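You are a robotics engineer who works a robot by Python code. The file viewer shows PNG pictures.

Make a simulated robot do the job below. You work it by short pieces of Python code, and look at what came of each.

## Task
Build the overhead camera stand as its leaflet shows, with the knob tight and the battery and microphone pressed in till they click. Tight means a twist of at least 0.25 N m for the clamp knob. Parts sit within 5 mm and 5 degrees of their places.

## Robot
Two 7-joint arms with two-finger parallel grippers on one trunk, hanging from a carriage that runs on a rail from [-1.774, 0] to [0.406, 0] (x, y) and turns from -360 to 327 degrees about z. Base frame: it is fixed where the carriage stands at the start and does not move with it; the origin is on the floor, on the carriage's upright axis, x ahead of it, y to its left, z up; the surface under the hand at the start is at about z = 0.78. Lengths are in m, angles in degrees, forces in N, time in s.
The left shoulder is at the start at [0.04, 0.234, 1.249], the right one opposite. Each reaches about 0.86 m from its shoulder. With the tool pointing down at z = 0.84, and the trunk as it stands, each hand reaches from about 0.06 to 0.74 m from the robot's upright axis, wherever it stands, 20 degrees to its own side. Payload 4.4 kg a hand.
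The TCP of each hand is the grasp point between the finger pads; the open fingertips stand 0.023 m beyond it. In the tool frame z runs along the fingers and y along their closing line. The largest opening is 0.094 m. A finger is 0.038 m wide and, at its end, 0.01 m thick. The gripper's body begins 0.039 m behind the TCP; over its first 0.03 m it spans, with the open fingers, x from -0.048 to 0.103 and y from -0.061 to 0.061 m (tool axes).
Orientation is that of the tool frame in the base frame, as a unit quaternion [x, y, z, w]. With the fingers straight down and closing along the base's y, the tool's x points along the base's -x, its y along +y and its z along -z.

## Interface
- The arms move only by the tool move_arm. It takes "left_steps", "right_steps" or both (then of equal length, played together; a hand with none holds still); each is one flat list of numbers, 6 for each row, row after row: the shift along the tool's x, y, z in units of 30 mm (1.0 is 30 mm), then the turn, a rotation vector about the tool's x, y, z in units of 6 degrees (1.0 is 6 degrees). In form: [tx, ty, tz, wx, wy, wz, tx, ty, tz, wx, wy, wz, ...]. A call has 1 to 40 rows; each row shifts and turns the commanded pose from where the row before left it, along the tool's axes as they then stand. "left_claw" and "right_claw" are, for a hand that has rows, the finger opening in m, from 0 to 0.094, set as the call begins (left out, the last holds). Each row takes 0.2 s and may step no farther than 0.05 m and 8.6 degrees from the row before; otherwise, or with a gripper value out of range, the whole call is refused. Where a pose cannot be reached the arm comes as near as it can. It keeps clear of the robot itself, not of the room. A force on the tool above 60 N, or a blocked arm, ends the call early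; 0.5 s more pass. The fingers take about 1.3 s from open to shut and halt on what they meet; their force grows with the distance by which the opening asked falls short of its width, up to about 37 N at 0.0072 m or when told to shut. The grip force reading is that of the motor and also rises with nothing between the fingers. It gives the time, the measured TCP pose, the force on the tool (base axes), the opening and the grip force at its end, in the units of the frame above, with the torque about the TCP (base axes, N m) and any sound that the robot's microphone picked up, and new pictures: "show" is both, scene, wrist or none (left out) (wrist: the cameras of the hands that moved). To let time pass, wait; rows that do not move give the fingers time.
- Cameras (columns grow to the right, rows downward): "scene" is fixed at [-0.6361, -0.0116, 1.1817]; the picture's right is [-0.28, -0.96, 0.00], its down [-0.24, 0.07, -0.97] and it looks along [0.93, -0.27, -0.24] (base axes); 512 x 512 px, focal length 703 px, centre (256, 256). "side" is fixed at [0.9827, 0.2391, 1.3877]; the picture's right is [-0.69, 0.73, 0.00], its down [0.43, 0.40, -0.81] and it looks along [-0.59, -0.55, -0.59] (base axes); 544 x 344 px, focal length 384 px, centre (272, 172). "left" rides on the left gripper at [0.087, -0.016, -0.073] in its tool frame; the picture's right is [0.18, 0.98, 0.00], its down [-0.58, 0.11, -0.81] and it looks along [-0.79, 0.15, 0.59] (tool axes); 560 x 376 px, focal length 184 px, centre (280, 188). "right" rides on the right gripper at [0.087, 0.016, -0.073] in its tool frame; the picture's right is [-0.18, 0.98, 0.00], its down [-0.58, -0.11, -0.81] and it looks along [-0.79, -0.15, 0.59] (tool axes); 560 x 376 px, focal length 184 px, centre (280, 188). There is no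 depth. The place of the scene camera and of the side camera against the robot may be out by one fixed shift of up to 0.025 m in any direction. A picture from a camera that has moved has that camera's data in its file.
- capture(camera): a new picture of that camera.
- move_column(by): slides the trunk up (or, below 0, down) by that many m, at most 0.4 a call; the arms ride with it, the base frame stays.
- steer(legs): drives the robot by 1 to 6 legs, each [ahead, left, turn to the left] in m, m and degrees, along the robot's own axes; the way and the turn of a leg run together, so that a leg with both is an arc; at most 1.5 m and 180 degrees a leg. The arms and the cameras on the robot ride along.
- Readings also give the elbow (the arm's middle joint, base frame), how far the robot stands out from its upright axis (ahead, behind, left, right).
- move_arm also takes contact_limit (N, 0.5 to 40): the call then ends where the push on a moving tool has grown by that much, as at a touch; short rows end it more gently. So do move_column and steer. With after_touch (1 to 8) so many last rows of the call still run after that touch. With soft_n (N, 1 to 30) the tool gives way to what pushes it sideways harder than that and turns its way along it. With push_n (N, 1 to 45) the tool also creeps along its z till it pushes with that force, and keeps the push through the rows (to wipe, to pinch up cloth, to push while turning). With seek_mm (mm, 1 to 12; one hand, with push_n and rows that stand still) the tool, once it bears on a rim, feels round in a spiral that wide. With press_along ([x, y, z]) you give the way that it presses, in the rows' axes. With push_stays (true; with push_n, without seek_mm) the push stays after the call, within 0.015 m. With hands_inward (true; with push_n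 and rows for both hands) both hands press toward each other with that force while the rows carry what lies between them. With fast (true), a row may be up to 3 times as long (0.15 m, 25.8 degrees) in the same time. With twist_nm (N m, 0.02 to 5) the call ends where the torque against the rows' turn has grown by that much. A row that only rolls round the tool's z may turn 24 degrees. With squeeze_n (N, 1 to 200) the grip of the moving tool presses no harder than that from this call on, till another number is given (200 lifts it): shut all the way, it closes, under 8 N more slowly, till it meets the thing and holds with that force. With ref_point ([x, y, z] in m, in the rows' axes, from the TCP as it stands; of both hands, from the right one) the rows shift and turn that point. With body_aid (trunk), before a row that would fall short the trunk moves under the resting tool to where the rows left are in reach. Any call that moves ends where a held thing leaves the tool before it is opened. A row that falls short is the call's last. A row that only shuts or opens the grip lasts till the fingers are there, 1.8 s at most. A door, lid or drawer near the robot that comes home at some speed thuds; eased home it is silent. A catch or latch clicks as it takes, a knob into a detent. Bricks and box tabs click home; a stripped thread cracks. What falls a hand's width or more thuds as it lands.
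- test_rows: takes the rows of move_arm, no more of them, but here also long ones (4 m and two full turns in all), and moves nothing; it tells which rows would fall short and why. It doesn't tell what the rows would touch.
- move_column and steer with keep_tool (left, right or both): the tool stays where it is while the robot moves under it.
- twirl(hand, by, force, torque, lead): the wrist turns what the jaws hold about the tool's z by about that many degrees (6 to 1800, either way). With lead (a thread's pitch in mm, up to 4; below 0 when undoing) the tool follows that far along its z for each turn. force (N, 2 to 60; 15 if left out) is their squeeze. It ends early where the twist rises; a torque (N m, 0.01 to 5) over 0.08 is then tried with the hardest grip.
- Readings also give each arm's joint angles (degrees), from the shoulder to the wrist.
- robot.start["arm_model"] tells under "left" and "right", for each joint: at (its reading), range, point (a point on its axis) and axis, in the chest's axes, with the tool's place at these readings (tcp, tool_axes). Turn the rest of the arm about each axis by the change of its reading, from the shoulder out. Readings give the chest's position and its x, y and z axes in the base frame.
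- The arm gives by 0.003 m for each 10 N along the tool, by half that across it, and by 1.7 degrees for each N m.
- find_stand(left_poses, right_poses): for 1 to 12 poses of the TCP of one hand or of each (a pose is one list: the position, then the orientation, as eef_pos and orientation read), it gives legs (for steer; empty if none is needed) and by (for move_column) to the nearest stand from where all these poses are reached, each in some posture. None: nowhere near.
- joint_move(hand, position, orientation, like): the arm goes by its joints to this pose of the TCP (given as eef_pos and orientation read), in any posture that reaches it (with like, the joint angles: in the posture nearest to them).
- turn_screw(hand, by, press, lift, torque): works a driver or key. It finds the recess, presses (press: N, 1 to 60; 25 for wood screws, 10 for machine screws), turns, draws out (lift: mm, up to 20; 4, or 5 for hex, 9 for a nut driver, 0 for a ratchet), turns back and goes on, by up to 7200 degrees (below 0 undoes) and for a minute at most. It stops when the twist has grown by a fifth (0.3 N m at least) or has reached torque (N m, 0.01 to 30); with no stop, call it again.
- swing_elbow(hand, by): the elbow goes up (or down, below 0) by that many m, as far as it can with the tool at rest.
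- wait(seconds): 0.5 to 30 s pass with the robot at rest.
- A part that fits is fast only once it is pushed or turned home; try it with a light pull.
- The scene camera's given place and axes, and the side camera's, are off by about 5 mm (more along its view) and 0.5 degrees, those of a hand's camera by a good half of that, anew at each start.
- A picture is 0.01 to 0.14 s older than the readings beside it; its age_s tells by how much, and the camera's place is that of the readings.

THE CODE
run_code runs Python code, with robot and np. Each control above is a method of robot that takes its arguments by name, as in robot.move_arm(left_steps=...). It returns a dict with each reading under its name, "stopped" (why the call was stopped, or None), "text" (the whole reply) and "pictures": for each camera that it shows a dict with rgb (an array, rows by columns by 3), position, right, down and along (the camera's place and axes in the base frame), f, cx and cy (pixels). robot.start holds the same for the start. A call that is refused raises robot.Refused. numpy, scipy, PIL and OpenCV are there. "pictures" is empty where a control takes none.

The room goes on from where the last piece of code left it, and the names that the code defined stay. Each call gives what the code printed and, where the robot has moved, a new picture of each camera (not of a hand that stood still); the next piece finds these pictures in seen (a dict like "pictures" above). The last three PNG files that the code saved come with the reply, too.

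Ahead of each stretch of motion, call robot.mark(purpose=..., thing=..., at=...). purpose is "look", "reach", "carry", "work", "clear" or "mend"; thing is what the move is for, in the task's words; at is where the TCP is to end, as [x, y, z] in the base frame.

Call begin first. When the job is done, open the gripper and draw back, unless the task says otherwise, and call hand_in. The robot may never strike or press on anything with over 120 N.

Request:
begin()

```text
The code runs in /workdir/runs/start0.
t: 0.0
left_eef_pos: [0.5413, -0.0221, 1.1363]
left_orientation: [0.0, 1.0, 0.0, -0.001]
left_force: [-0.4, 0.0, 0.0]
left_ft_torque: [0.02, -0.02, 0.02]
left_grip_width: 0.0939
left_gripper_force: 0.1
left_joint angles: [75.3, 6.1, -60.2, 83.5, 70.5, -115.2, 69.1]
left_elbow: [0.4084, 0.2465, 1.1684]
right_eef_pos: [0.3874, -0.4772, 1.1242]
right_orientation: [-0.001, 1.0, -0.002, 0.0]
right_force: [-1.1, 0.3, 0.6]
right_ft_torque: [-0.01, -0.02, -0.02]
right_grip_width: 0.0939
right_gripper_force: 0.1
right_joint angles: [27.0, 81.2, -14.7, 115.9, 88.2, -104.7, 28.8]
right_elbow: [0.098, -0.6044, 1.2041]
trunk travel left (down, up): [-0.386, 0.384]
robot x, y, heading: [-0.0026, -0.0006, 0.1]
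stands out: [0.591, 0.094, 0.323, 0.677]
chest position: [0.0013, -0.0007, 1.2494]
chest axes: [[1.0, 0.0, 0.0], [0.0, 1.0, 0.0], [0.0, 0.0, 1.0]]
at 0 s; pictures: scene, right, left, side
```

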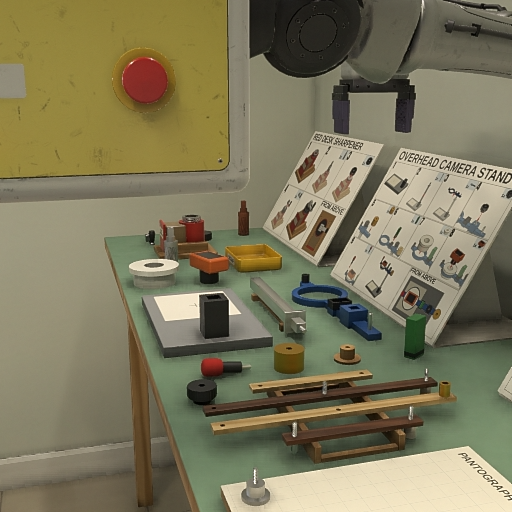

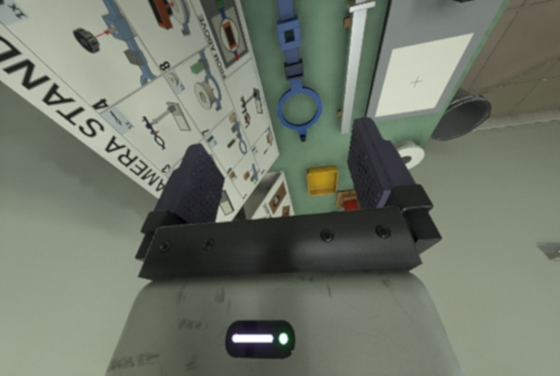

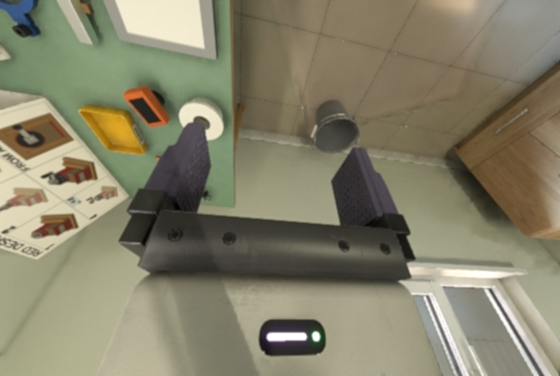

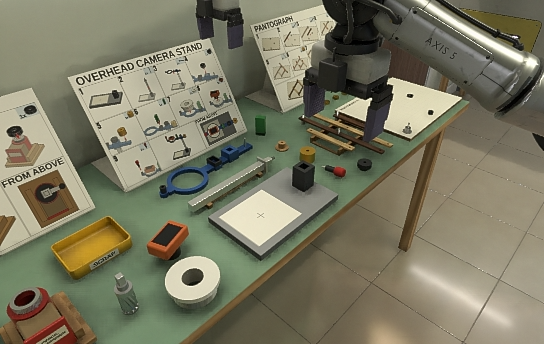

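```python
from PIL import Image
import cv2, json
S=robot.start
print(S.keys())
print(S['text'])
print(S['arm_model'])
for k,p in S['pictures'].items():
    print(k,{a:(b if a!='rgb' else b.shape) for a,b in p.items()})
def crop(p,box,s,name):
    im=Image.fromarray(p['rgb'] if isinstance(p,dict) else p).crop(box)
    im=im.resize((int(im.width*s),int(im.height*s)),Image.LANCZOS); im.save(name)
P=S['pictures']
crop(P['scene'],(320,135,512,345),5,'a.png')
crop(P['side'],(60,30,260,200),5,'b.png')
crop(P['right'],(0,0,300,240),4,'c.png')
```

```text
dict_keys(['stopped', 'text', 't', 'left_eef_pos', 'left_orientation', 'left_force', 'left_ft_torque', 'left_grip_width', 'left_gripper_force', 'left_joint angles', 'left_elbow', 'right_eef_pos', 'right_orientation', 'right_force', 'right_ft_torque', 'right_grip_width', 'right_gripper_force', 'right_joint angles', 'right_elbow', 'trunk travel left (down, up)', 'robot x, y, heading', 'stands out', 'chest position', 'chest axes', 'pictures', 'arm_model'])
t: 0.0
left_eef_pos: [0.5413, -0.0221, 1.1363]
left_orientation: [0.0, 1.0, 0.0, -0.001]
left_force: [-0.4, 0.0, 0.0]
left_ft_torque: [0.02, -0.02, 0.02]
left_grip_width: 0.0939
left_gripper_force: 0.1
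left_joint angles: [75.3, 6.1, -60.2, 83.5, 70.5, -115.2, 69.1]
left_elbow: [0.4084, 0.2465, 1.1684]
right_eef_pos: [0.3874, -0.4772, 1.1242]
right_orientation: [-0.001, 1.0, -0.002, 0.0]
right_force: [-1.1, 0.3, 0.6]
right_ft_torque: [-0.01, -0.02, -0.02]
right_grip_width: 0.0939
right_gripper_force: 0.1
right_joint angles: [27.0, 81.2, -14.7, 115.9, 88.2, -104.7, 28.8]
right_elbow: [0.098, -0.6044, 1.2041]
trunk travel left (down, up): [-0.386, 0.384]
robot x, y, heading: [-0.0026, -0.0006, 0.1]
stands out: [0.591, 0.094, 0.323, 0.677]
chest position: [0.0013, -0.0007, 1.2494]
chest axes: [[1.0, 0.0, 0.0], [0.0, 1.0, 0.0], [0.0, 0.0, 1.0]]
{'left': {'at': [75.31, 6.12, -60.24, 83.5, 70.49, -115.17, 69.11], 'range': [[-66.0, 170.0], [-23.0, 147.0], [-147.0, 147.0], [2.0, 144.0], [-164.0, 164.0], [-115.0, 115.0], [-172.0, 172.0]], 'point': [[0.04, 0.1614, 0.0], [0.04, 0.2344, 0.0], [0.1481, 0.2463, -0.0283], [0.4069, 0.2473, -0.0801], [0.4697, 0.1656, -0.0453], [0.5411, -0.0216, 0.0488], [0.5411, -0.0216, -0.0062]], 'axis': [[0.0, -1.0, 0.0], [0.2536, 0.0, 0.9673], [-0.9618, -0.1066, 0.2522], [-0.169, -0.4935, -0.8532], [-0.3228, 0.8456, -0.4252], [-0.9342, -0.3566, -0.0001], [0.0, -0.0001, 1.0]], 'slides': [False, False, False, False, False, False, False], 'tcp': [0.5411, -0.0216, -0.1132], 'tool_axes': [[-1.0, -0.0001, 0.0], [-0.0001, 1.0, 0.0001], [0.0, 0.0001, -1.0]]}, 'right': {'at': [26.96, 81.2, -14.72, 115.92, 88.23, -104.67, 28.76], 'range': [[-66.0, 170.0], [-23.0, 147.0], [-147.0, 147.0], [2.0, 144.0], [-164.0, 164.0], [-115.0, 115.0], [-172.0, 172.0]], 'point': [[0.04, -0.1614, 0.0], [0.04, -0.2343, 0.0], [0.0478, -0.3454, -0.0153], [0.0965, -0.6032, -0.0444], [0.2001, -0.5818, -0.0189], [0.3876, -0.4785, 0.037], [0.3876, -0.4786, -0.018]], 'axis': [[0.0, -1.0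, 0.0], [-0.8913, 0.0, -0.4533], [0.0694, -0.9882, -0.1364], [-0.2068, -0.148, 0.9671], [0.8474, 0.467, 0.2527], [0.4824, -0.876, 0.0011], [0.0, -0.0012, -1.0]], 'slides': [False, False, False, False, False, False, False], 'tcp': [0.3876, -0.4787, -0.125], 'tool_axes': [[-1.0, -0.0013, 0.0], [-0.0013, 1.0, -0.0012], [0.0, -0.0012, -1.0]]}}
scene {'position': array([-0.6361, -0.0116,  1.1817]), 'right': array([-0.275 , -0.9614,  0.    ]), 'down': array([-0.2353,  0.0673, -0.9696]), 'along': array([ 0.9322, -0.2666, -0.2447]), 'f': 703.4, 'cx': 256.0, 'cy': 256.0, 'age_s': 0.105, 'rgb': (512, 512, 3)}
right {'position': array([ 0.3002, -0.4613,  1.1984]), 'right': array([ 1.844e-01,  9.829e-01, -2.000e-04]), 'down': array([ 0.5817, -0.1089,  0.806 ]), 'along': array([ 0.7922, -0.1487, -0.5918]), 'f': 183.5, 'cx': 280.0, 'cy': 188.0, 'age_s': 0.115, 'rgb': (376, 560, 3)}
left {'position': array([ 0.4543, -0.0386,  1.2097]), 'right': array([-1.831e-01,  9.831e-01, -1.000e-04]), 'down': array([0.5827, 0.1086, 0.8054]), 'along': array([ 0.7918,  0.1474, -0.5928]), 'f': 183.5, 'cx': 280.0, 'cy': 188.0, 'age_s': 0.124, 'rgb': (376, 560, 3)}
side {'position': array([0.9827, 0.2391, 1.3877]), 'right': array([-0.6865,  0.7271,  0.    ]), 'down': array([ 0.4283,  0.4044, -0.8081]), 'along': array([-0.5876, -0.5548, -0.5891]), 'f': 384.4, 'cx': 272.0, 'cy': 172.0, 'age_s': 0.137, 'rgb': (344, 544, 3)}
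at 0 s; pictures: a.png, b.png, c.png
```

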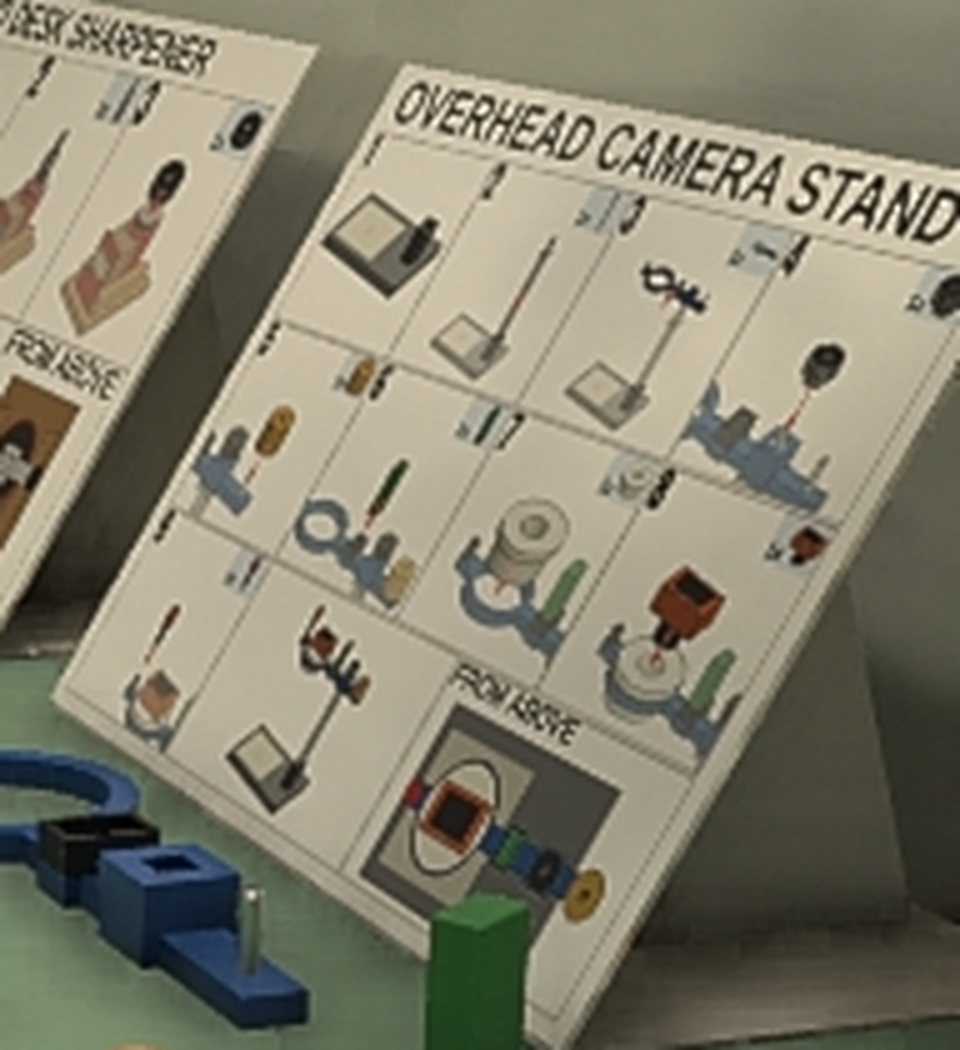

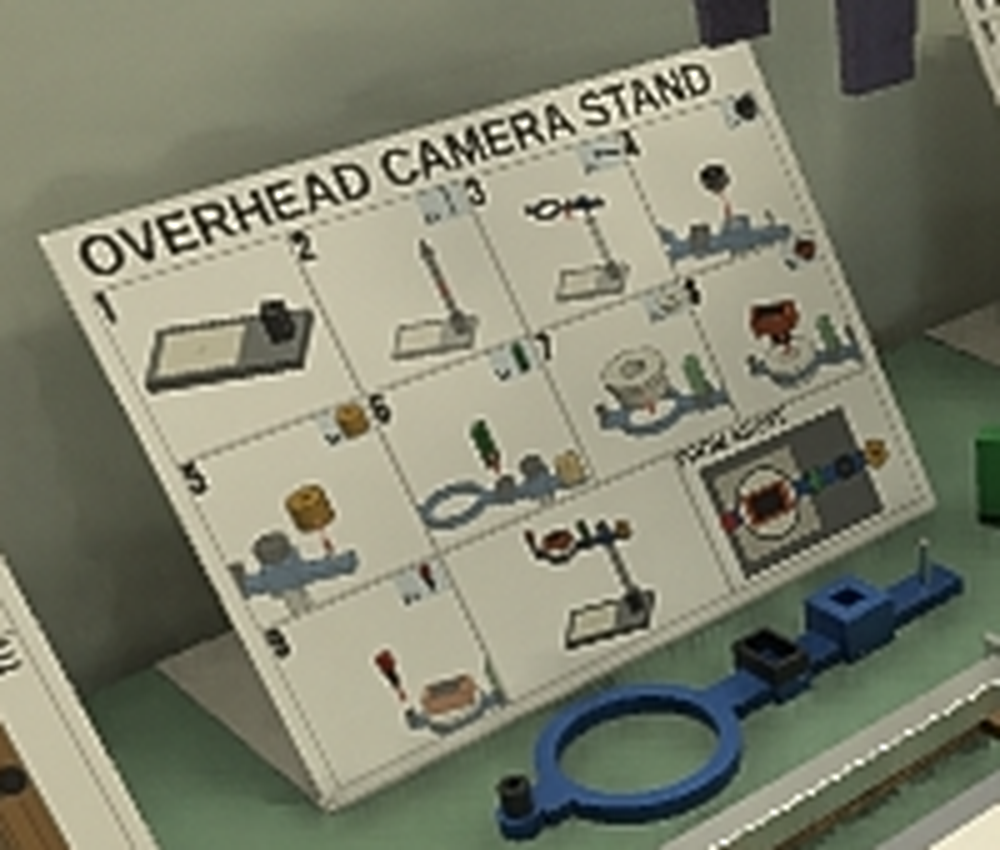

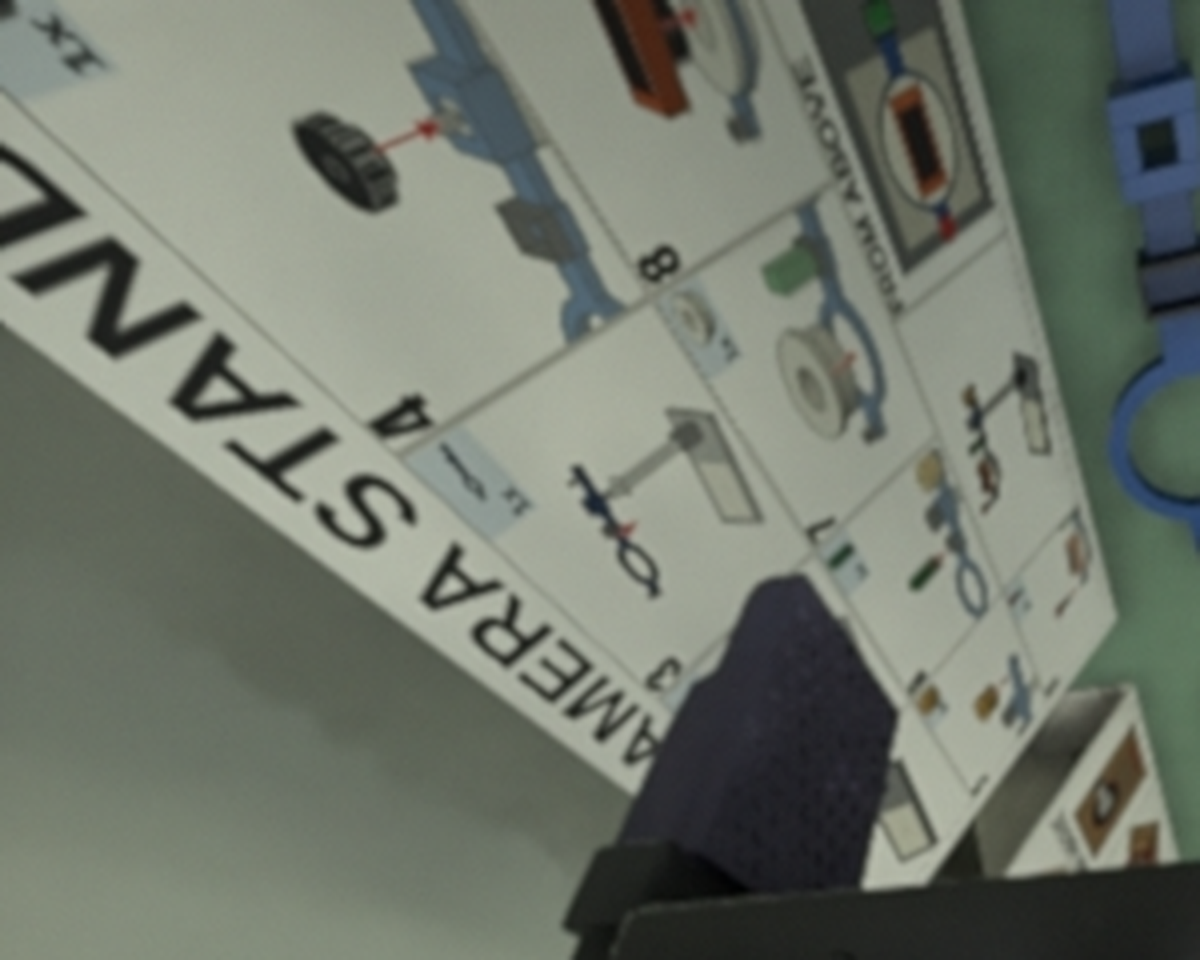

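```python
def cap(c,n=6):
    ps=[]
    for i in range(n):
        r=robot.capture(camera=c); ps.append(r['pictures'][c])
    p=dict(ps[-1]); p['rgb']=np.mean([q['rgb'].astype(float) for q in ps],0).round().astype(np.uint8)
    return p
P0={c:cap(c) for c in ['scene','side','left','right']}
from PIL import ImageDraw
def crop(p,box,s,name,grid=True,pts=None,gain=1.0):
    a=p['rgb'] if isinstance(p,dict) else p
    if gain!=1: a=(255*(a/255.)**(1/gain)).astype(np.uint8)
    im=Image.fromarray(a).crop(box)
    im=im.resize((int(im.width*s),int(im.height*s)),Image.BICUBIC)
    d=ImageDraw.Draw(im)
    if grid:
        st=10 if s>=4 else 20
        for x in range((box[0]//st+1)*st,box[2],st):
            X=(x-box[0])*s; d.line([X,0,X,8],fill=(255,255,0)); d.text((X+2,8),str(x),fill=(255,255,0))
        for y in range((box[1]//st+1)*st,box[3],st):
            Y=(y-box[1])*s; d.line([0,Y,8,Y],fill=(255,255,0)); d.text((10,Y-4),str(y),fill=(255,255,0))
    if pts is not None:
        for q in pts:
            X=(q[0]-box[0])*s;Y=(q[1]-box[1])*s
            d.ellipse([X-2,Y-2,X+2,Y+2],fill=(255,0,255))
    im.save(name)
crop(P0['scene'],(120,230,290,410),6,'a.png')
crop(P0['scene'],(240,250,440,400),6,'b.png')
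crop(P0['side'],(140,100,390,280),5,'c.png')
```

```text
at 0 s; pictures: a.png, b.png, c.png
```

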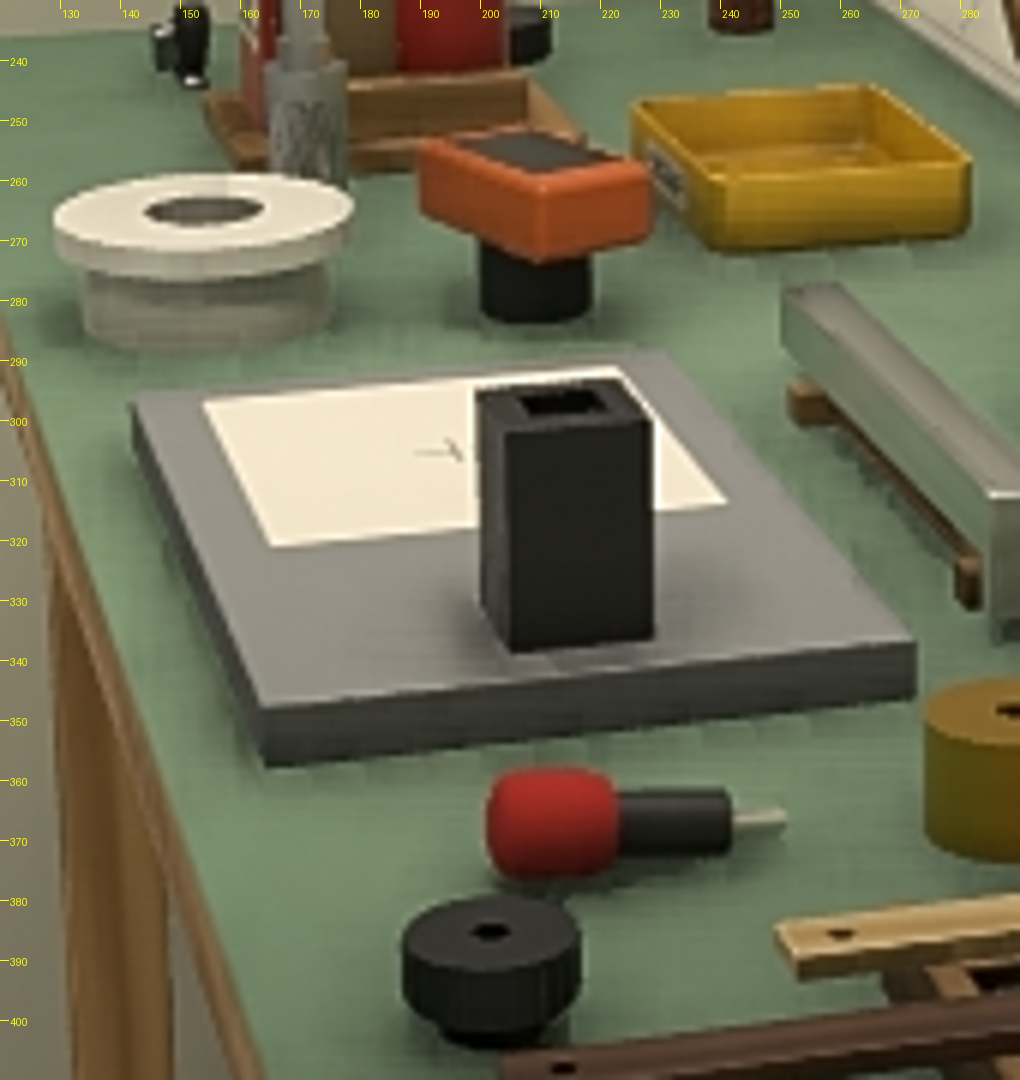

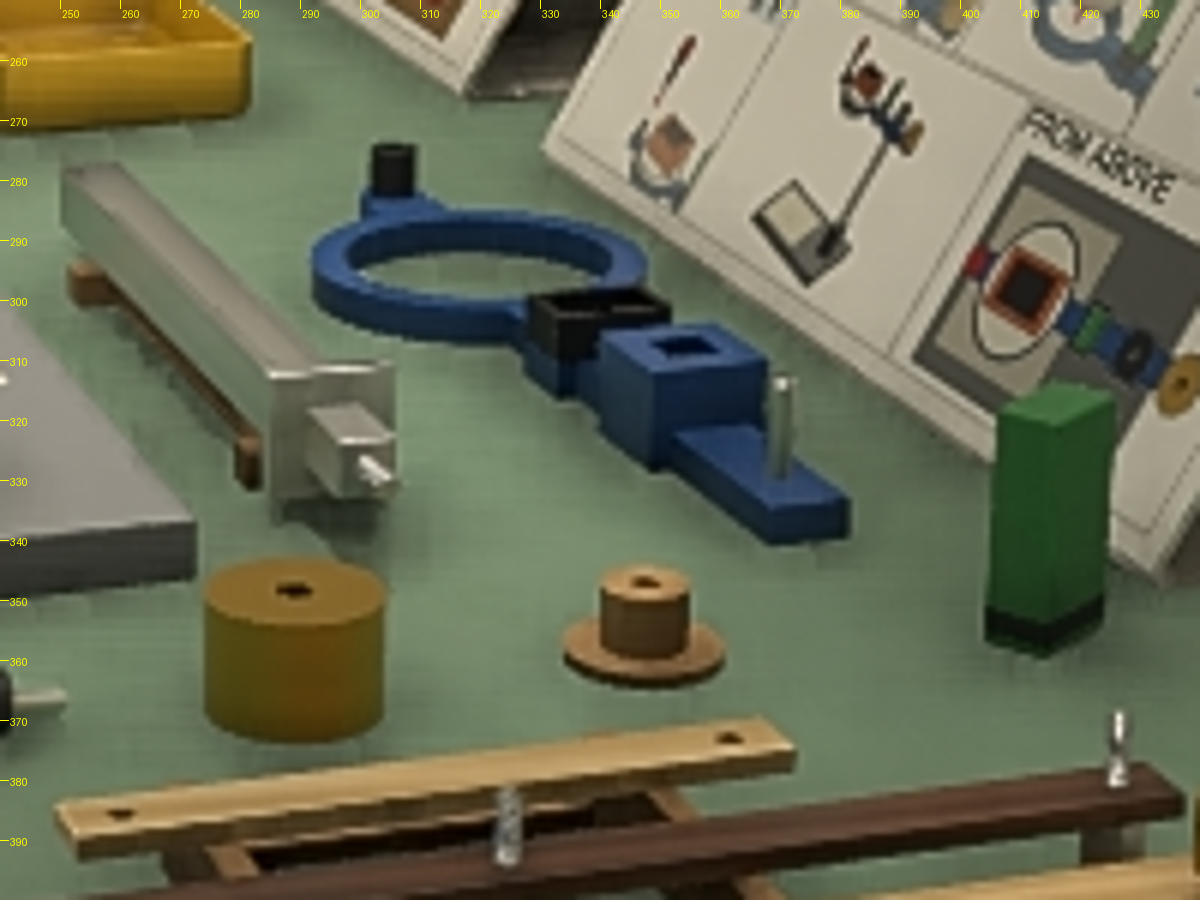

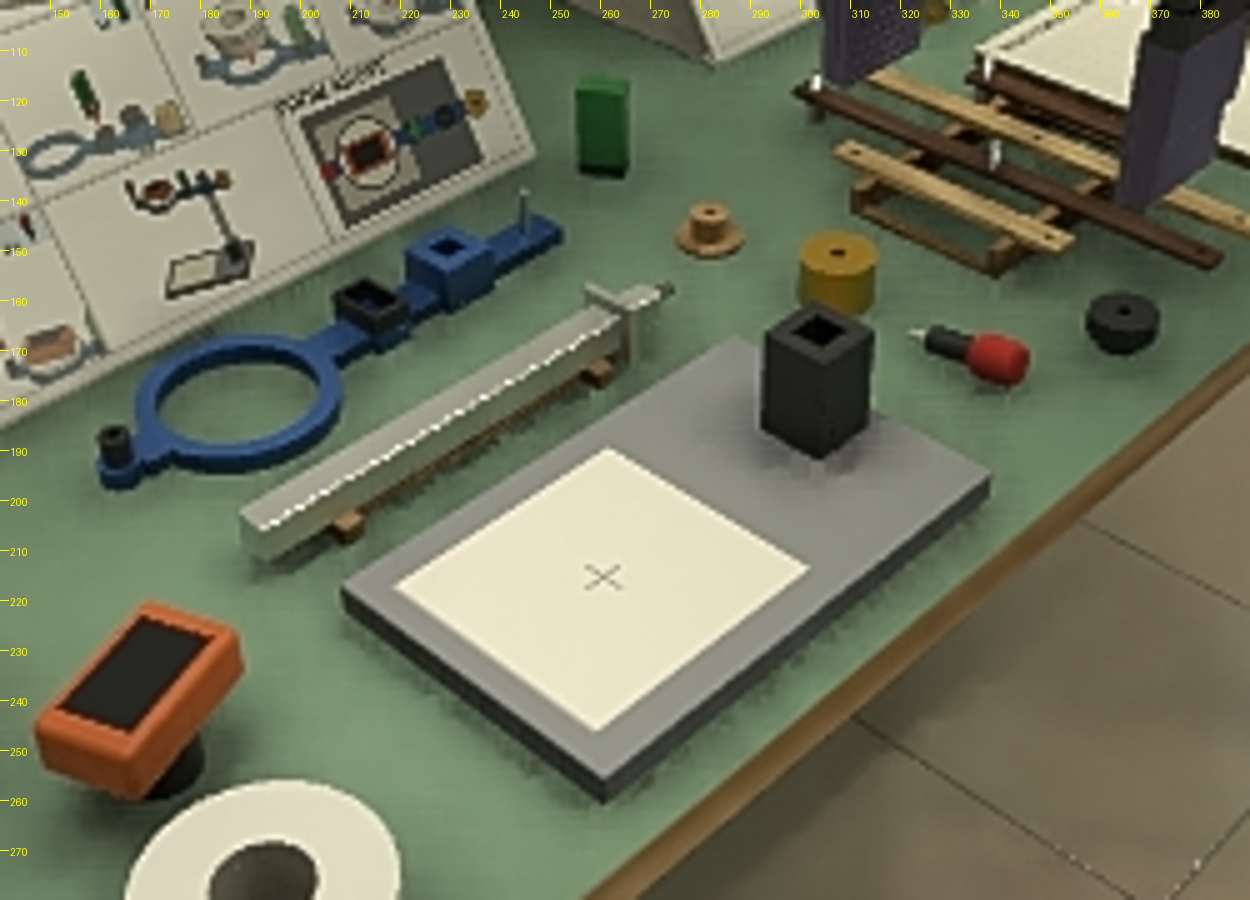

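```python
crop(P0['right'],(260,0,500,210),5,'a.png')
crop(P0['left'],(0,0,240,170),5,'b.png')
crop(P0['side'],(130,200,250,320),8,'c.png')
```

```text
at 0 s; pictures: a.png, b.png, c.png
```

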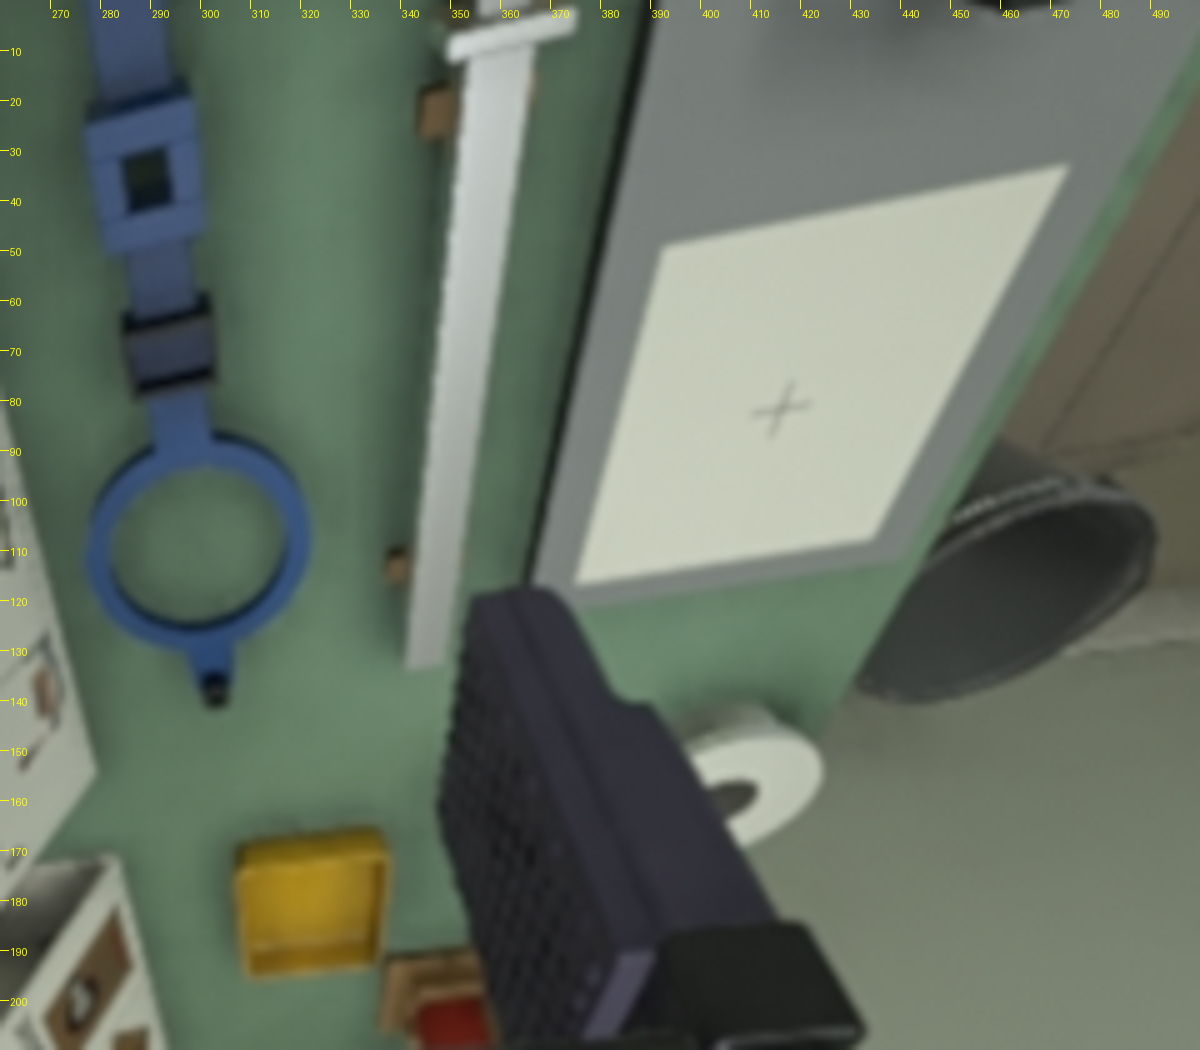

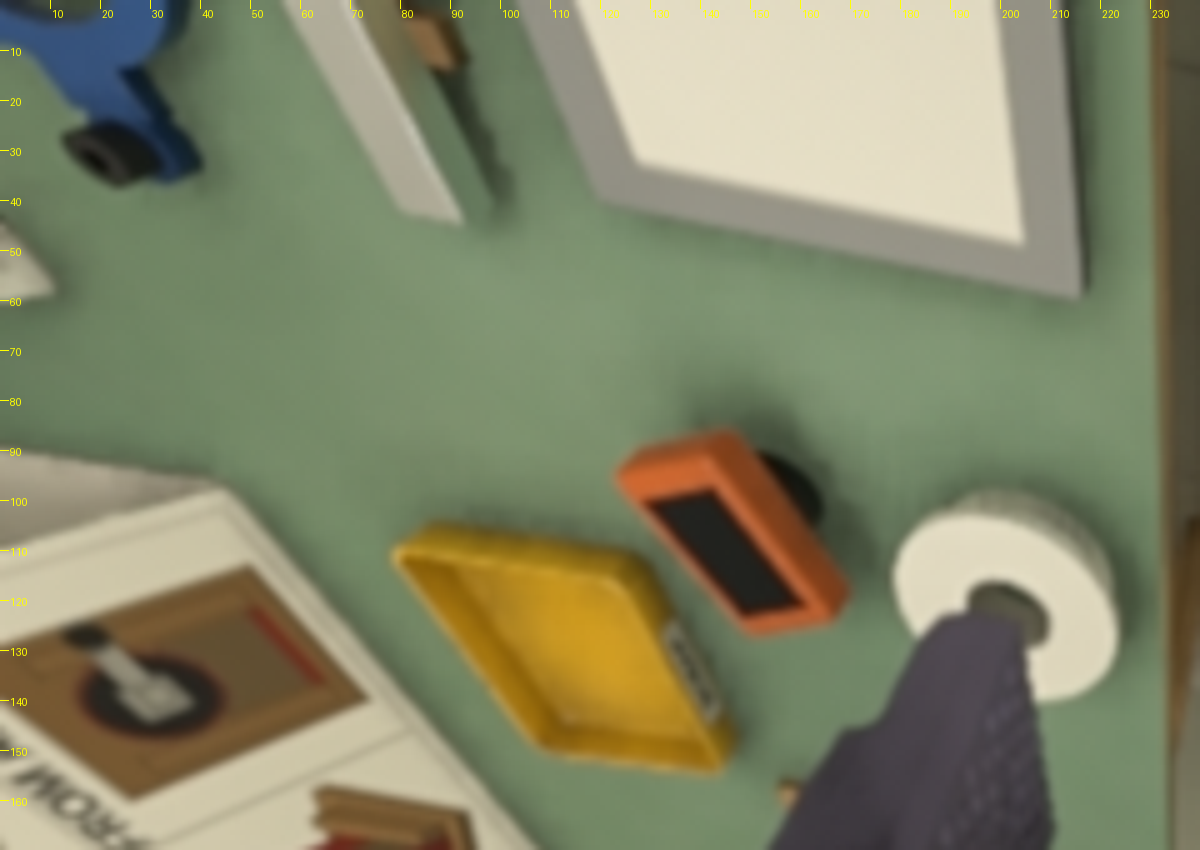

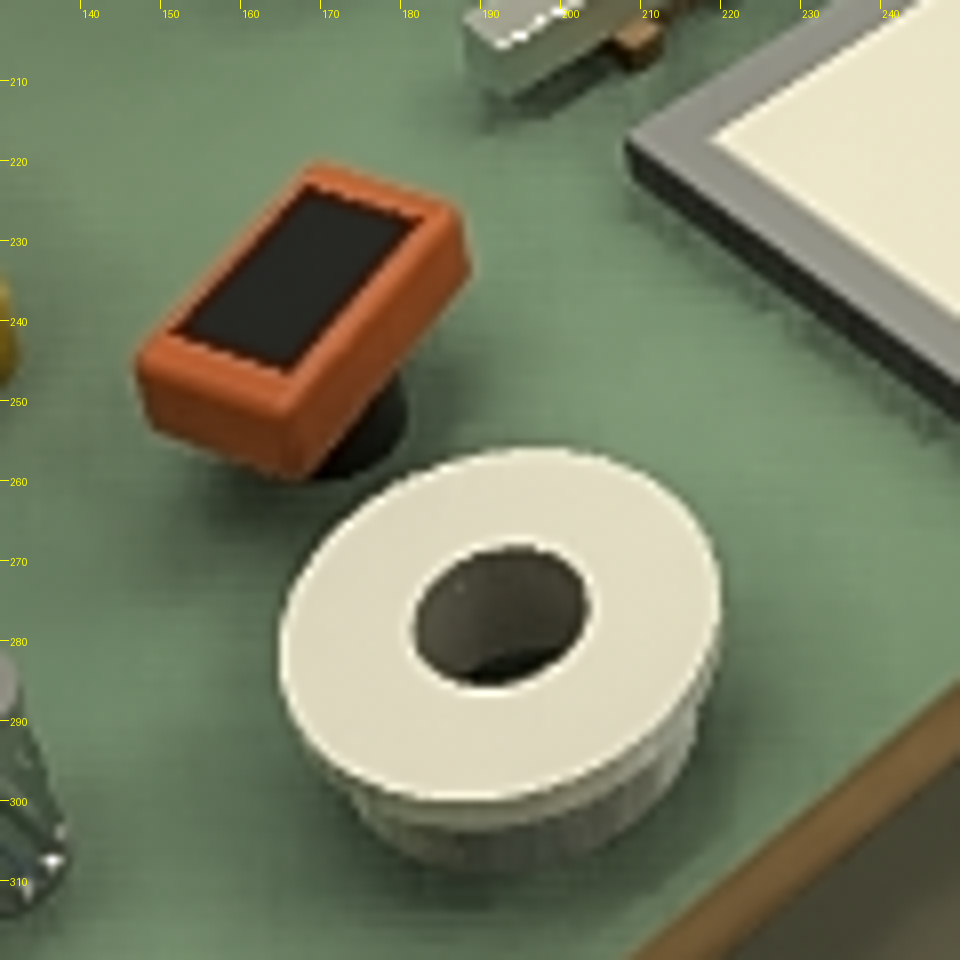

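```python
from scipy.spatial.transform import Rotation as Rot
from scipy.optimize import least_squares
np.set_printoptions(precision=4,suppress=True,linewidth=150)
def camR(p): 
    M=np.array([p['right'],p['down'],p['along']]).T
    u,s,vt=np.linalg.svd(M); return u@vt
def adj(p,d):
    R=camR(p); q=dict(p); q['position']=np.array(p['position'])+R@d[:3]
    R2=R@Rot.from_rotvec(d[3:6]).as_matrix(); q['right'],q['down'],q['along']=R2.T; return q
def proj(p,X):
    X=np.asarray(X,float); v=(X-p['position'])@np.array([p['right'],p['down'],p['along']]).T
    return np.stack([p['cx']+p['f']*v[...,0]/v[...,2],p['cy']+p['f']*v[...,1]/v[...,2]],-1)
def ray(p,uv):
    d=p['along']+p['right']*(uv[0]-p['cx'])/p['f']+p['down']*(uv[1]-p['cy'])/p['f']; return d/np.linalg.norm(d)
def onz(p,uv,z):
    d=ray(p,uv); return p['position']+d*(z-p['position'][2])/d[2]
def tri(obs):
    A=np.zeros((3,3));b=np.zeros(3)
    for p,uv in obs:
        d=ray(p,uv);M=np.eye(3)-np.outer(d,d);A+=M;b+=M@p['position']
    X=np.linalg.solve(A,b)
    r=least_squares(lambda X:np.concatenate([proj(p,X)-uv for p,uv in obs]),X)
    return r.x,np.abs(r.fun).max()
sa=lambda x,y:('scene',(120+x/6,230+y/6))
sb=lambda x,y:('scene',(240+x/6,250+y/6))
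sd=lambda x,y:('side',(140+x/5,100+y/5))
se=lambda x,y:('side',(130+x/8,200+y/8))
rr=lambda x,y:('right',(260+x/5,y/5))
ll=lambda x,y:('left',(x/5,y/5))
F={
'paper++':[sa(203,402),sd(597,732),rr(874,538),ll(1026,245)],
'paper+-':[sa(618,367),sd(395,586),rr(575,585),ll(638,162)],
'paper--':[sa(728,501),sd(608,448),rr(663,248)],
'paper-+':[sa(272,546),sd(810,568),rr(1071,164)],
'cross':[sa(452,451),sd(603,577),rr(782,410)],
'base--':[sa(916,640),sd(735,336)],
'base-+':[sa(263,708),sd(990,474)],
'base++':[sd(604,781),ll(1084,299)],
'base+-':[sa(660,351),sd(341,588),ll(600,199)],
'sock++':[sa(474,390),sd(822,362)],
'sock+-':[sa(620,378),sd(763,333)],
'sock--':[sa(655,418),sd(817,300)],
'sock-+':[sa(505,430),sd(875,327)],
'ring':[sa(204,210),se(502,616),ll(1008,612)],
'cam':[sa(535,151),se(297,278),ll(727,554)],
'knob':[sa(490,931),sd(1123,311)],
'mictip':[sa(787,819),sd(908,332)],
'michead':[sa(553,822),sd(998,359)],
'weight':[sb(294,591),sd(838,253)],
'armhole':[sb(685,346),sd(449,246),rr(147,180)],
'armpin':[sb(784,379),sd(524,191)],
'micsock':[sb(393,147),sd(114,432),rr(215,696),ll(92,155)],
'batsock':[sb(598,300),sd(371,295),rr(169,352)],
'batt':[sb(1057,402),sd(603,84)],
'bush':[sb(646,582),sd(710,212)],
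'stud':[sb(385,478),sd(673,288)],
'postend-':[sb(118,163),sd(240,512),rr(406,669),ll(402,211)],
'postend+':[sb(62,168),sd(264,530),rr(446,665),ll(464,224)],
'leafcorner':[sb(541,149),rr(97,772),ll(57,291)],
}
cams=['scene','side','left','right']
names=list(F)
X0=np.array([tri([(P0[c],np.array(uv)) for c,uv in F[n]])[0] for n in names])
def res(v):
    D=v[:24].reshape(4,6); sh=v[24:27]; X=v[27:].reshape(-1,3)
    C={c:adj(P0[c],D[i]) for i,c in enumerate(cams)}
    for c in ['scene','side']: C[c]['position']=C[c]['position']+sh
    r=[]
    for n,x in zip(names,X):
        for c,uv in F[n]: r+=list((proj(C[c],x)-uv)/0.4)
    for i in range(4):
        k=1 if i<2 else 0.55
        r+=list(D[i,:3]/(0.005*k))+list(D[i,3:]/np.radians(0.4*k))
    r+=list(sh/0.012)
    return np.array(r)
r=least_squares(res,np.concatenate([np.zeros(27),X0.ravel()]),loss='soft_l1')
D=r.x[:24].reshape(4,6);print(D[:,:3],np.degrees(D[:,3:]),r.x[24:27])
C={c:adj(P0[c],D[i]) for i,c in enumerate(cams)}
for c in ['scene','side']: C[c]['position']=C[c]['position']+r.x[24:27]
XX=dict(zip(names,r.x[27:].reshape(-1,3)))
for n in names: print(n,XX[n],[np.round(proj(C[c],XX[n])-uv,1).tolist() for c,uv in F[n]])
```

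```text
[[-0.003  -0.0002 -0.0016]
 [-0.0014 -0.0005  0.0005]
 [ 0.0001 -0.0015 -0.0016]
 [ 0.0001  0.0013  0.0019]] [[-0.0891 -0.0156  0.2233]
 [ 0.1456 -0.1457  0.168 ]
 [ 0.0469  0.0824  0.1093]
 [-0.1145 -0.0275 -0.1174]] [-0.0015  0.012   0.0042]
paper++ [ 0.5969 -0.1534  0.7972] [[-0.4, -0.1], [-0.1, 0.2], [-0.0, 0.1], [-0.3, -0.2]]
paper+- [ 0.5967 -0.2838  0.797 ] [[-0.3, -0.1], [-0.3, 0.1], [-0.0, -0.2], [-0.1, -0.1]]
paper-- [ 0.4587 -0.2833  0.7977] [[-0.1, 0.1], [-0.1, -0.1], [0.0, 0.0]]
paper-+ [ 0.4584 -0.1535  0.7977] [[-0.1, -0.0], [-0.0, -0.1], [-0.1, -0.1]]
cross [ 0.5277 -0.2179  0.7973] [[0.1, -0.1], [0.1, 0.2], [0.0, -0.0]]
base-- [ 0.3421 -0.3027  0.7962] [[-0.1, 0.1], [-0.1, -0.1]]
base-+ [ 0.3446 -0.1337  0.7959] [[0.1, -0.0], [0.1, 0.1]]
base++ [ 0.6122 -0.1338  0.7951] [[0.1, 0.0], [-0.1, 0.0]]
base+- [ 0.6116 -0.3025  0.7958] [[0.5, 0.1], [0.2, -0.5], [0.3, 0.2]]
sock++ [ 0.3969 -0.1995  0.8572] [[0.2, -0.2], [0.3, 0.6]]
sock+- [ 0.3962 -0.238   0.8568] [[-0.0, 0.0], [-0.0, -0.1]]
sock-- [ 0.3567 -0.2375  0.8578] [[-0.2, 0.2], [-0.2, -0.4]]
sock-+ [ 0.3576 -0.1992  0.8583] [[0.1, -0.1], [0.2, 0.2]]
ring [ 0.7475 -0.1766  0.8168] [[0.1, 0.3], [0.1, -0.1], [0.1, 0.4]]
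cam [ 0.7255 -0.2867  0.8347] [[0.1, 0.2], [0.0, -0.2], [0.1, 0.2]]
knob [ 0.1876 -0.1587  0.8017] [[0.0, -0.0], [0.1, 0.1]]
mictip [ 0.2632 -0.2459  0.7858] [[-0.1, 0.1], [-0.1, -0.2]]
michead [ 0.2602 -0.1885  0.7934] [[0.0, -0.0], [0.0, 0.0]]
weight [ 0.2573 -0.3008  0.8094] [[0.0, -0.0], [0.0, 0.1]]
armhole [ 0.4017 -0.4651  0.8094] [[-0.1, -0.2], [-0.1, 0.2], [-0.1, -0.1]]
armpin [ 0.3411 -0.467   0.8189] [[-0.0, 0.0], [-0.0, -0.1]]
micsock [ 0.6253 -0.4599  0.8071] [[0.3, 0.0], [0.3, 0.3], [0.3, 0.3], [-0.1, 0.1]]
batsock [ 0.4578 -0.4636  0.8052] [[0.6, 0.1], [0.5, 0.0], [0.3, 0.5]]
batt [ 0.2465 -0.4956  0.8412] [[0.0, -0.0], [0.0, 0.0]]
bush [ 0.2615 -0.3936  0.7996] [[-0.0, 0.0], [-0.0, -0.0]]
stud [ 0.338  -0.3527  0.8038] [[-0.2, 0.2], [-0.2, -0.6]]
postend- [ 0.6218 -0.3633  0.8107] [[-0.1, -0.0], [-0.3, -0.0], [0.1, 0.0], [0.0, -0.2]]
postend+ [ 0.6221 -0.3442  0.8108] [[-0.3, -0.2], [-0.2, 0.1], [-0.1, -0.2], [-0.0, -0.1]]
leafcorner [ 0.6878 -0.5371  0.7837] [[-0.0, -0.2], [-0.3, -0.0], [0.1, -0.1]]
at 0 s; pictures: none, as the robot has not moved
```

```python
# leaflet corners
TL,e=tri([(C['scene'],np.array([320+404/5,135+63/5])),(C['side'],np.array([60+38/5,30+235/5]))]);print(TL,e)
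BL,e=tri([(C['scene'],np.array([240+541/6,250+149/6])),(C['side'],np.array([60+328/5,30+811/5]))]);print(BL,e)
BR,e=tri([(C['scene'],np.array([240+1158/6,250+584/6])),(C['side'],np.array([140+537/5,100+155/5]))]);print(BR,e)
U=BR-BL;V=BL-TL;print(np.linalg.norm(U),np.linalg.norm(V))
def rect(p,O,U,V,W,H):
    u,v=np.meshgrid((np.arange(W)+.5)/W,(np.arange(H)+.5)/H)
    X=O+u[...,None]*U+v[...,None]*V
    m=(proj(p,X)-0.5).astype(np.float32)
    return cv2.remap(p['rgb'],m[...,0],m[...,1],cv2.INTER_CUBIC)
for c,n in zip(['scene','side','right'],'abc'):
    Image.fromarray(rect(C[c],TL,U,V,1200,int(1200*np.linalg.norm(V)/np.linalg.norm(U)))).save(n+'.png')
```

```text
[ 0.6874 -0.6876  1.0452] 0.45648074897387403
[ 0.6884 -0.5377  0.7834] 0.21142310881100457
[ 0.2646 -0.5378  0.7818] 0.27026959692599917
0.42383836406919323 0.30168520460486775
at 0 s; pictures: a.png, b.png, c.png
```

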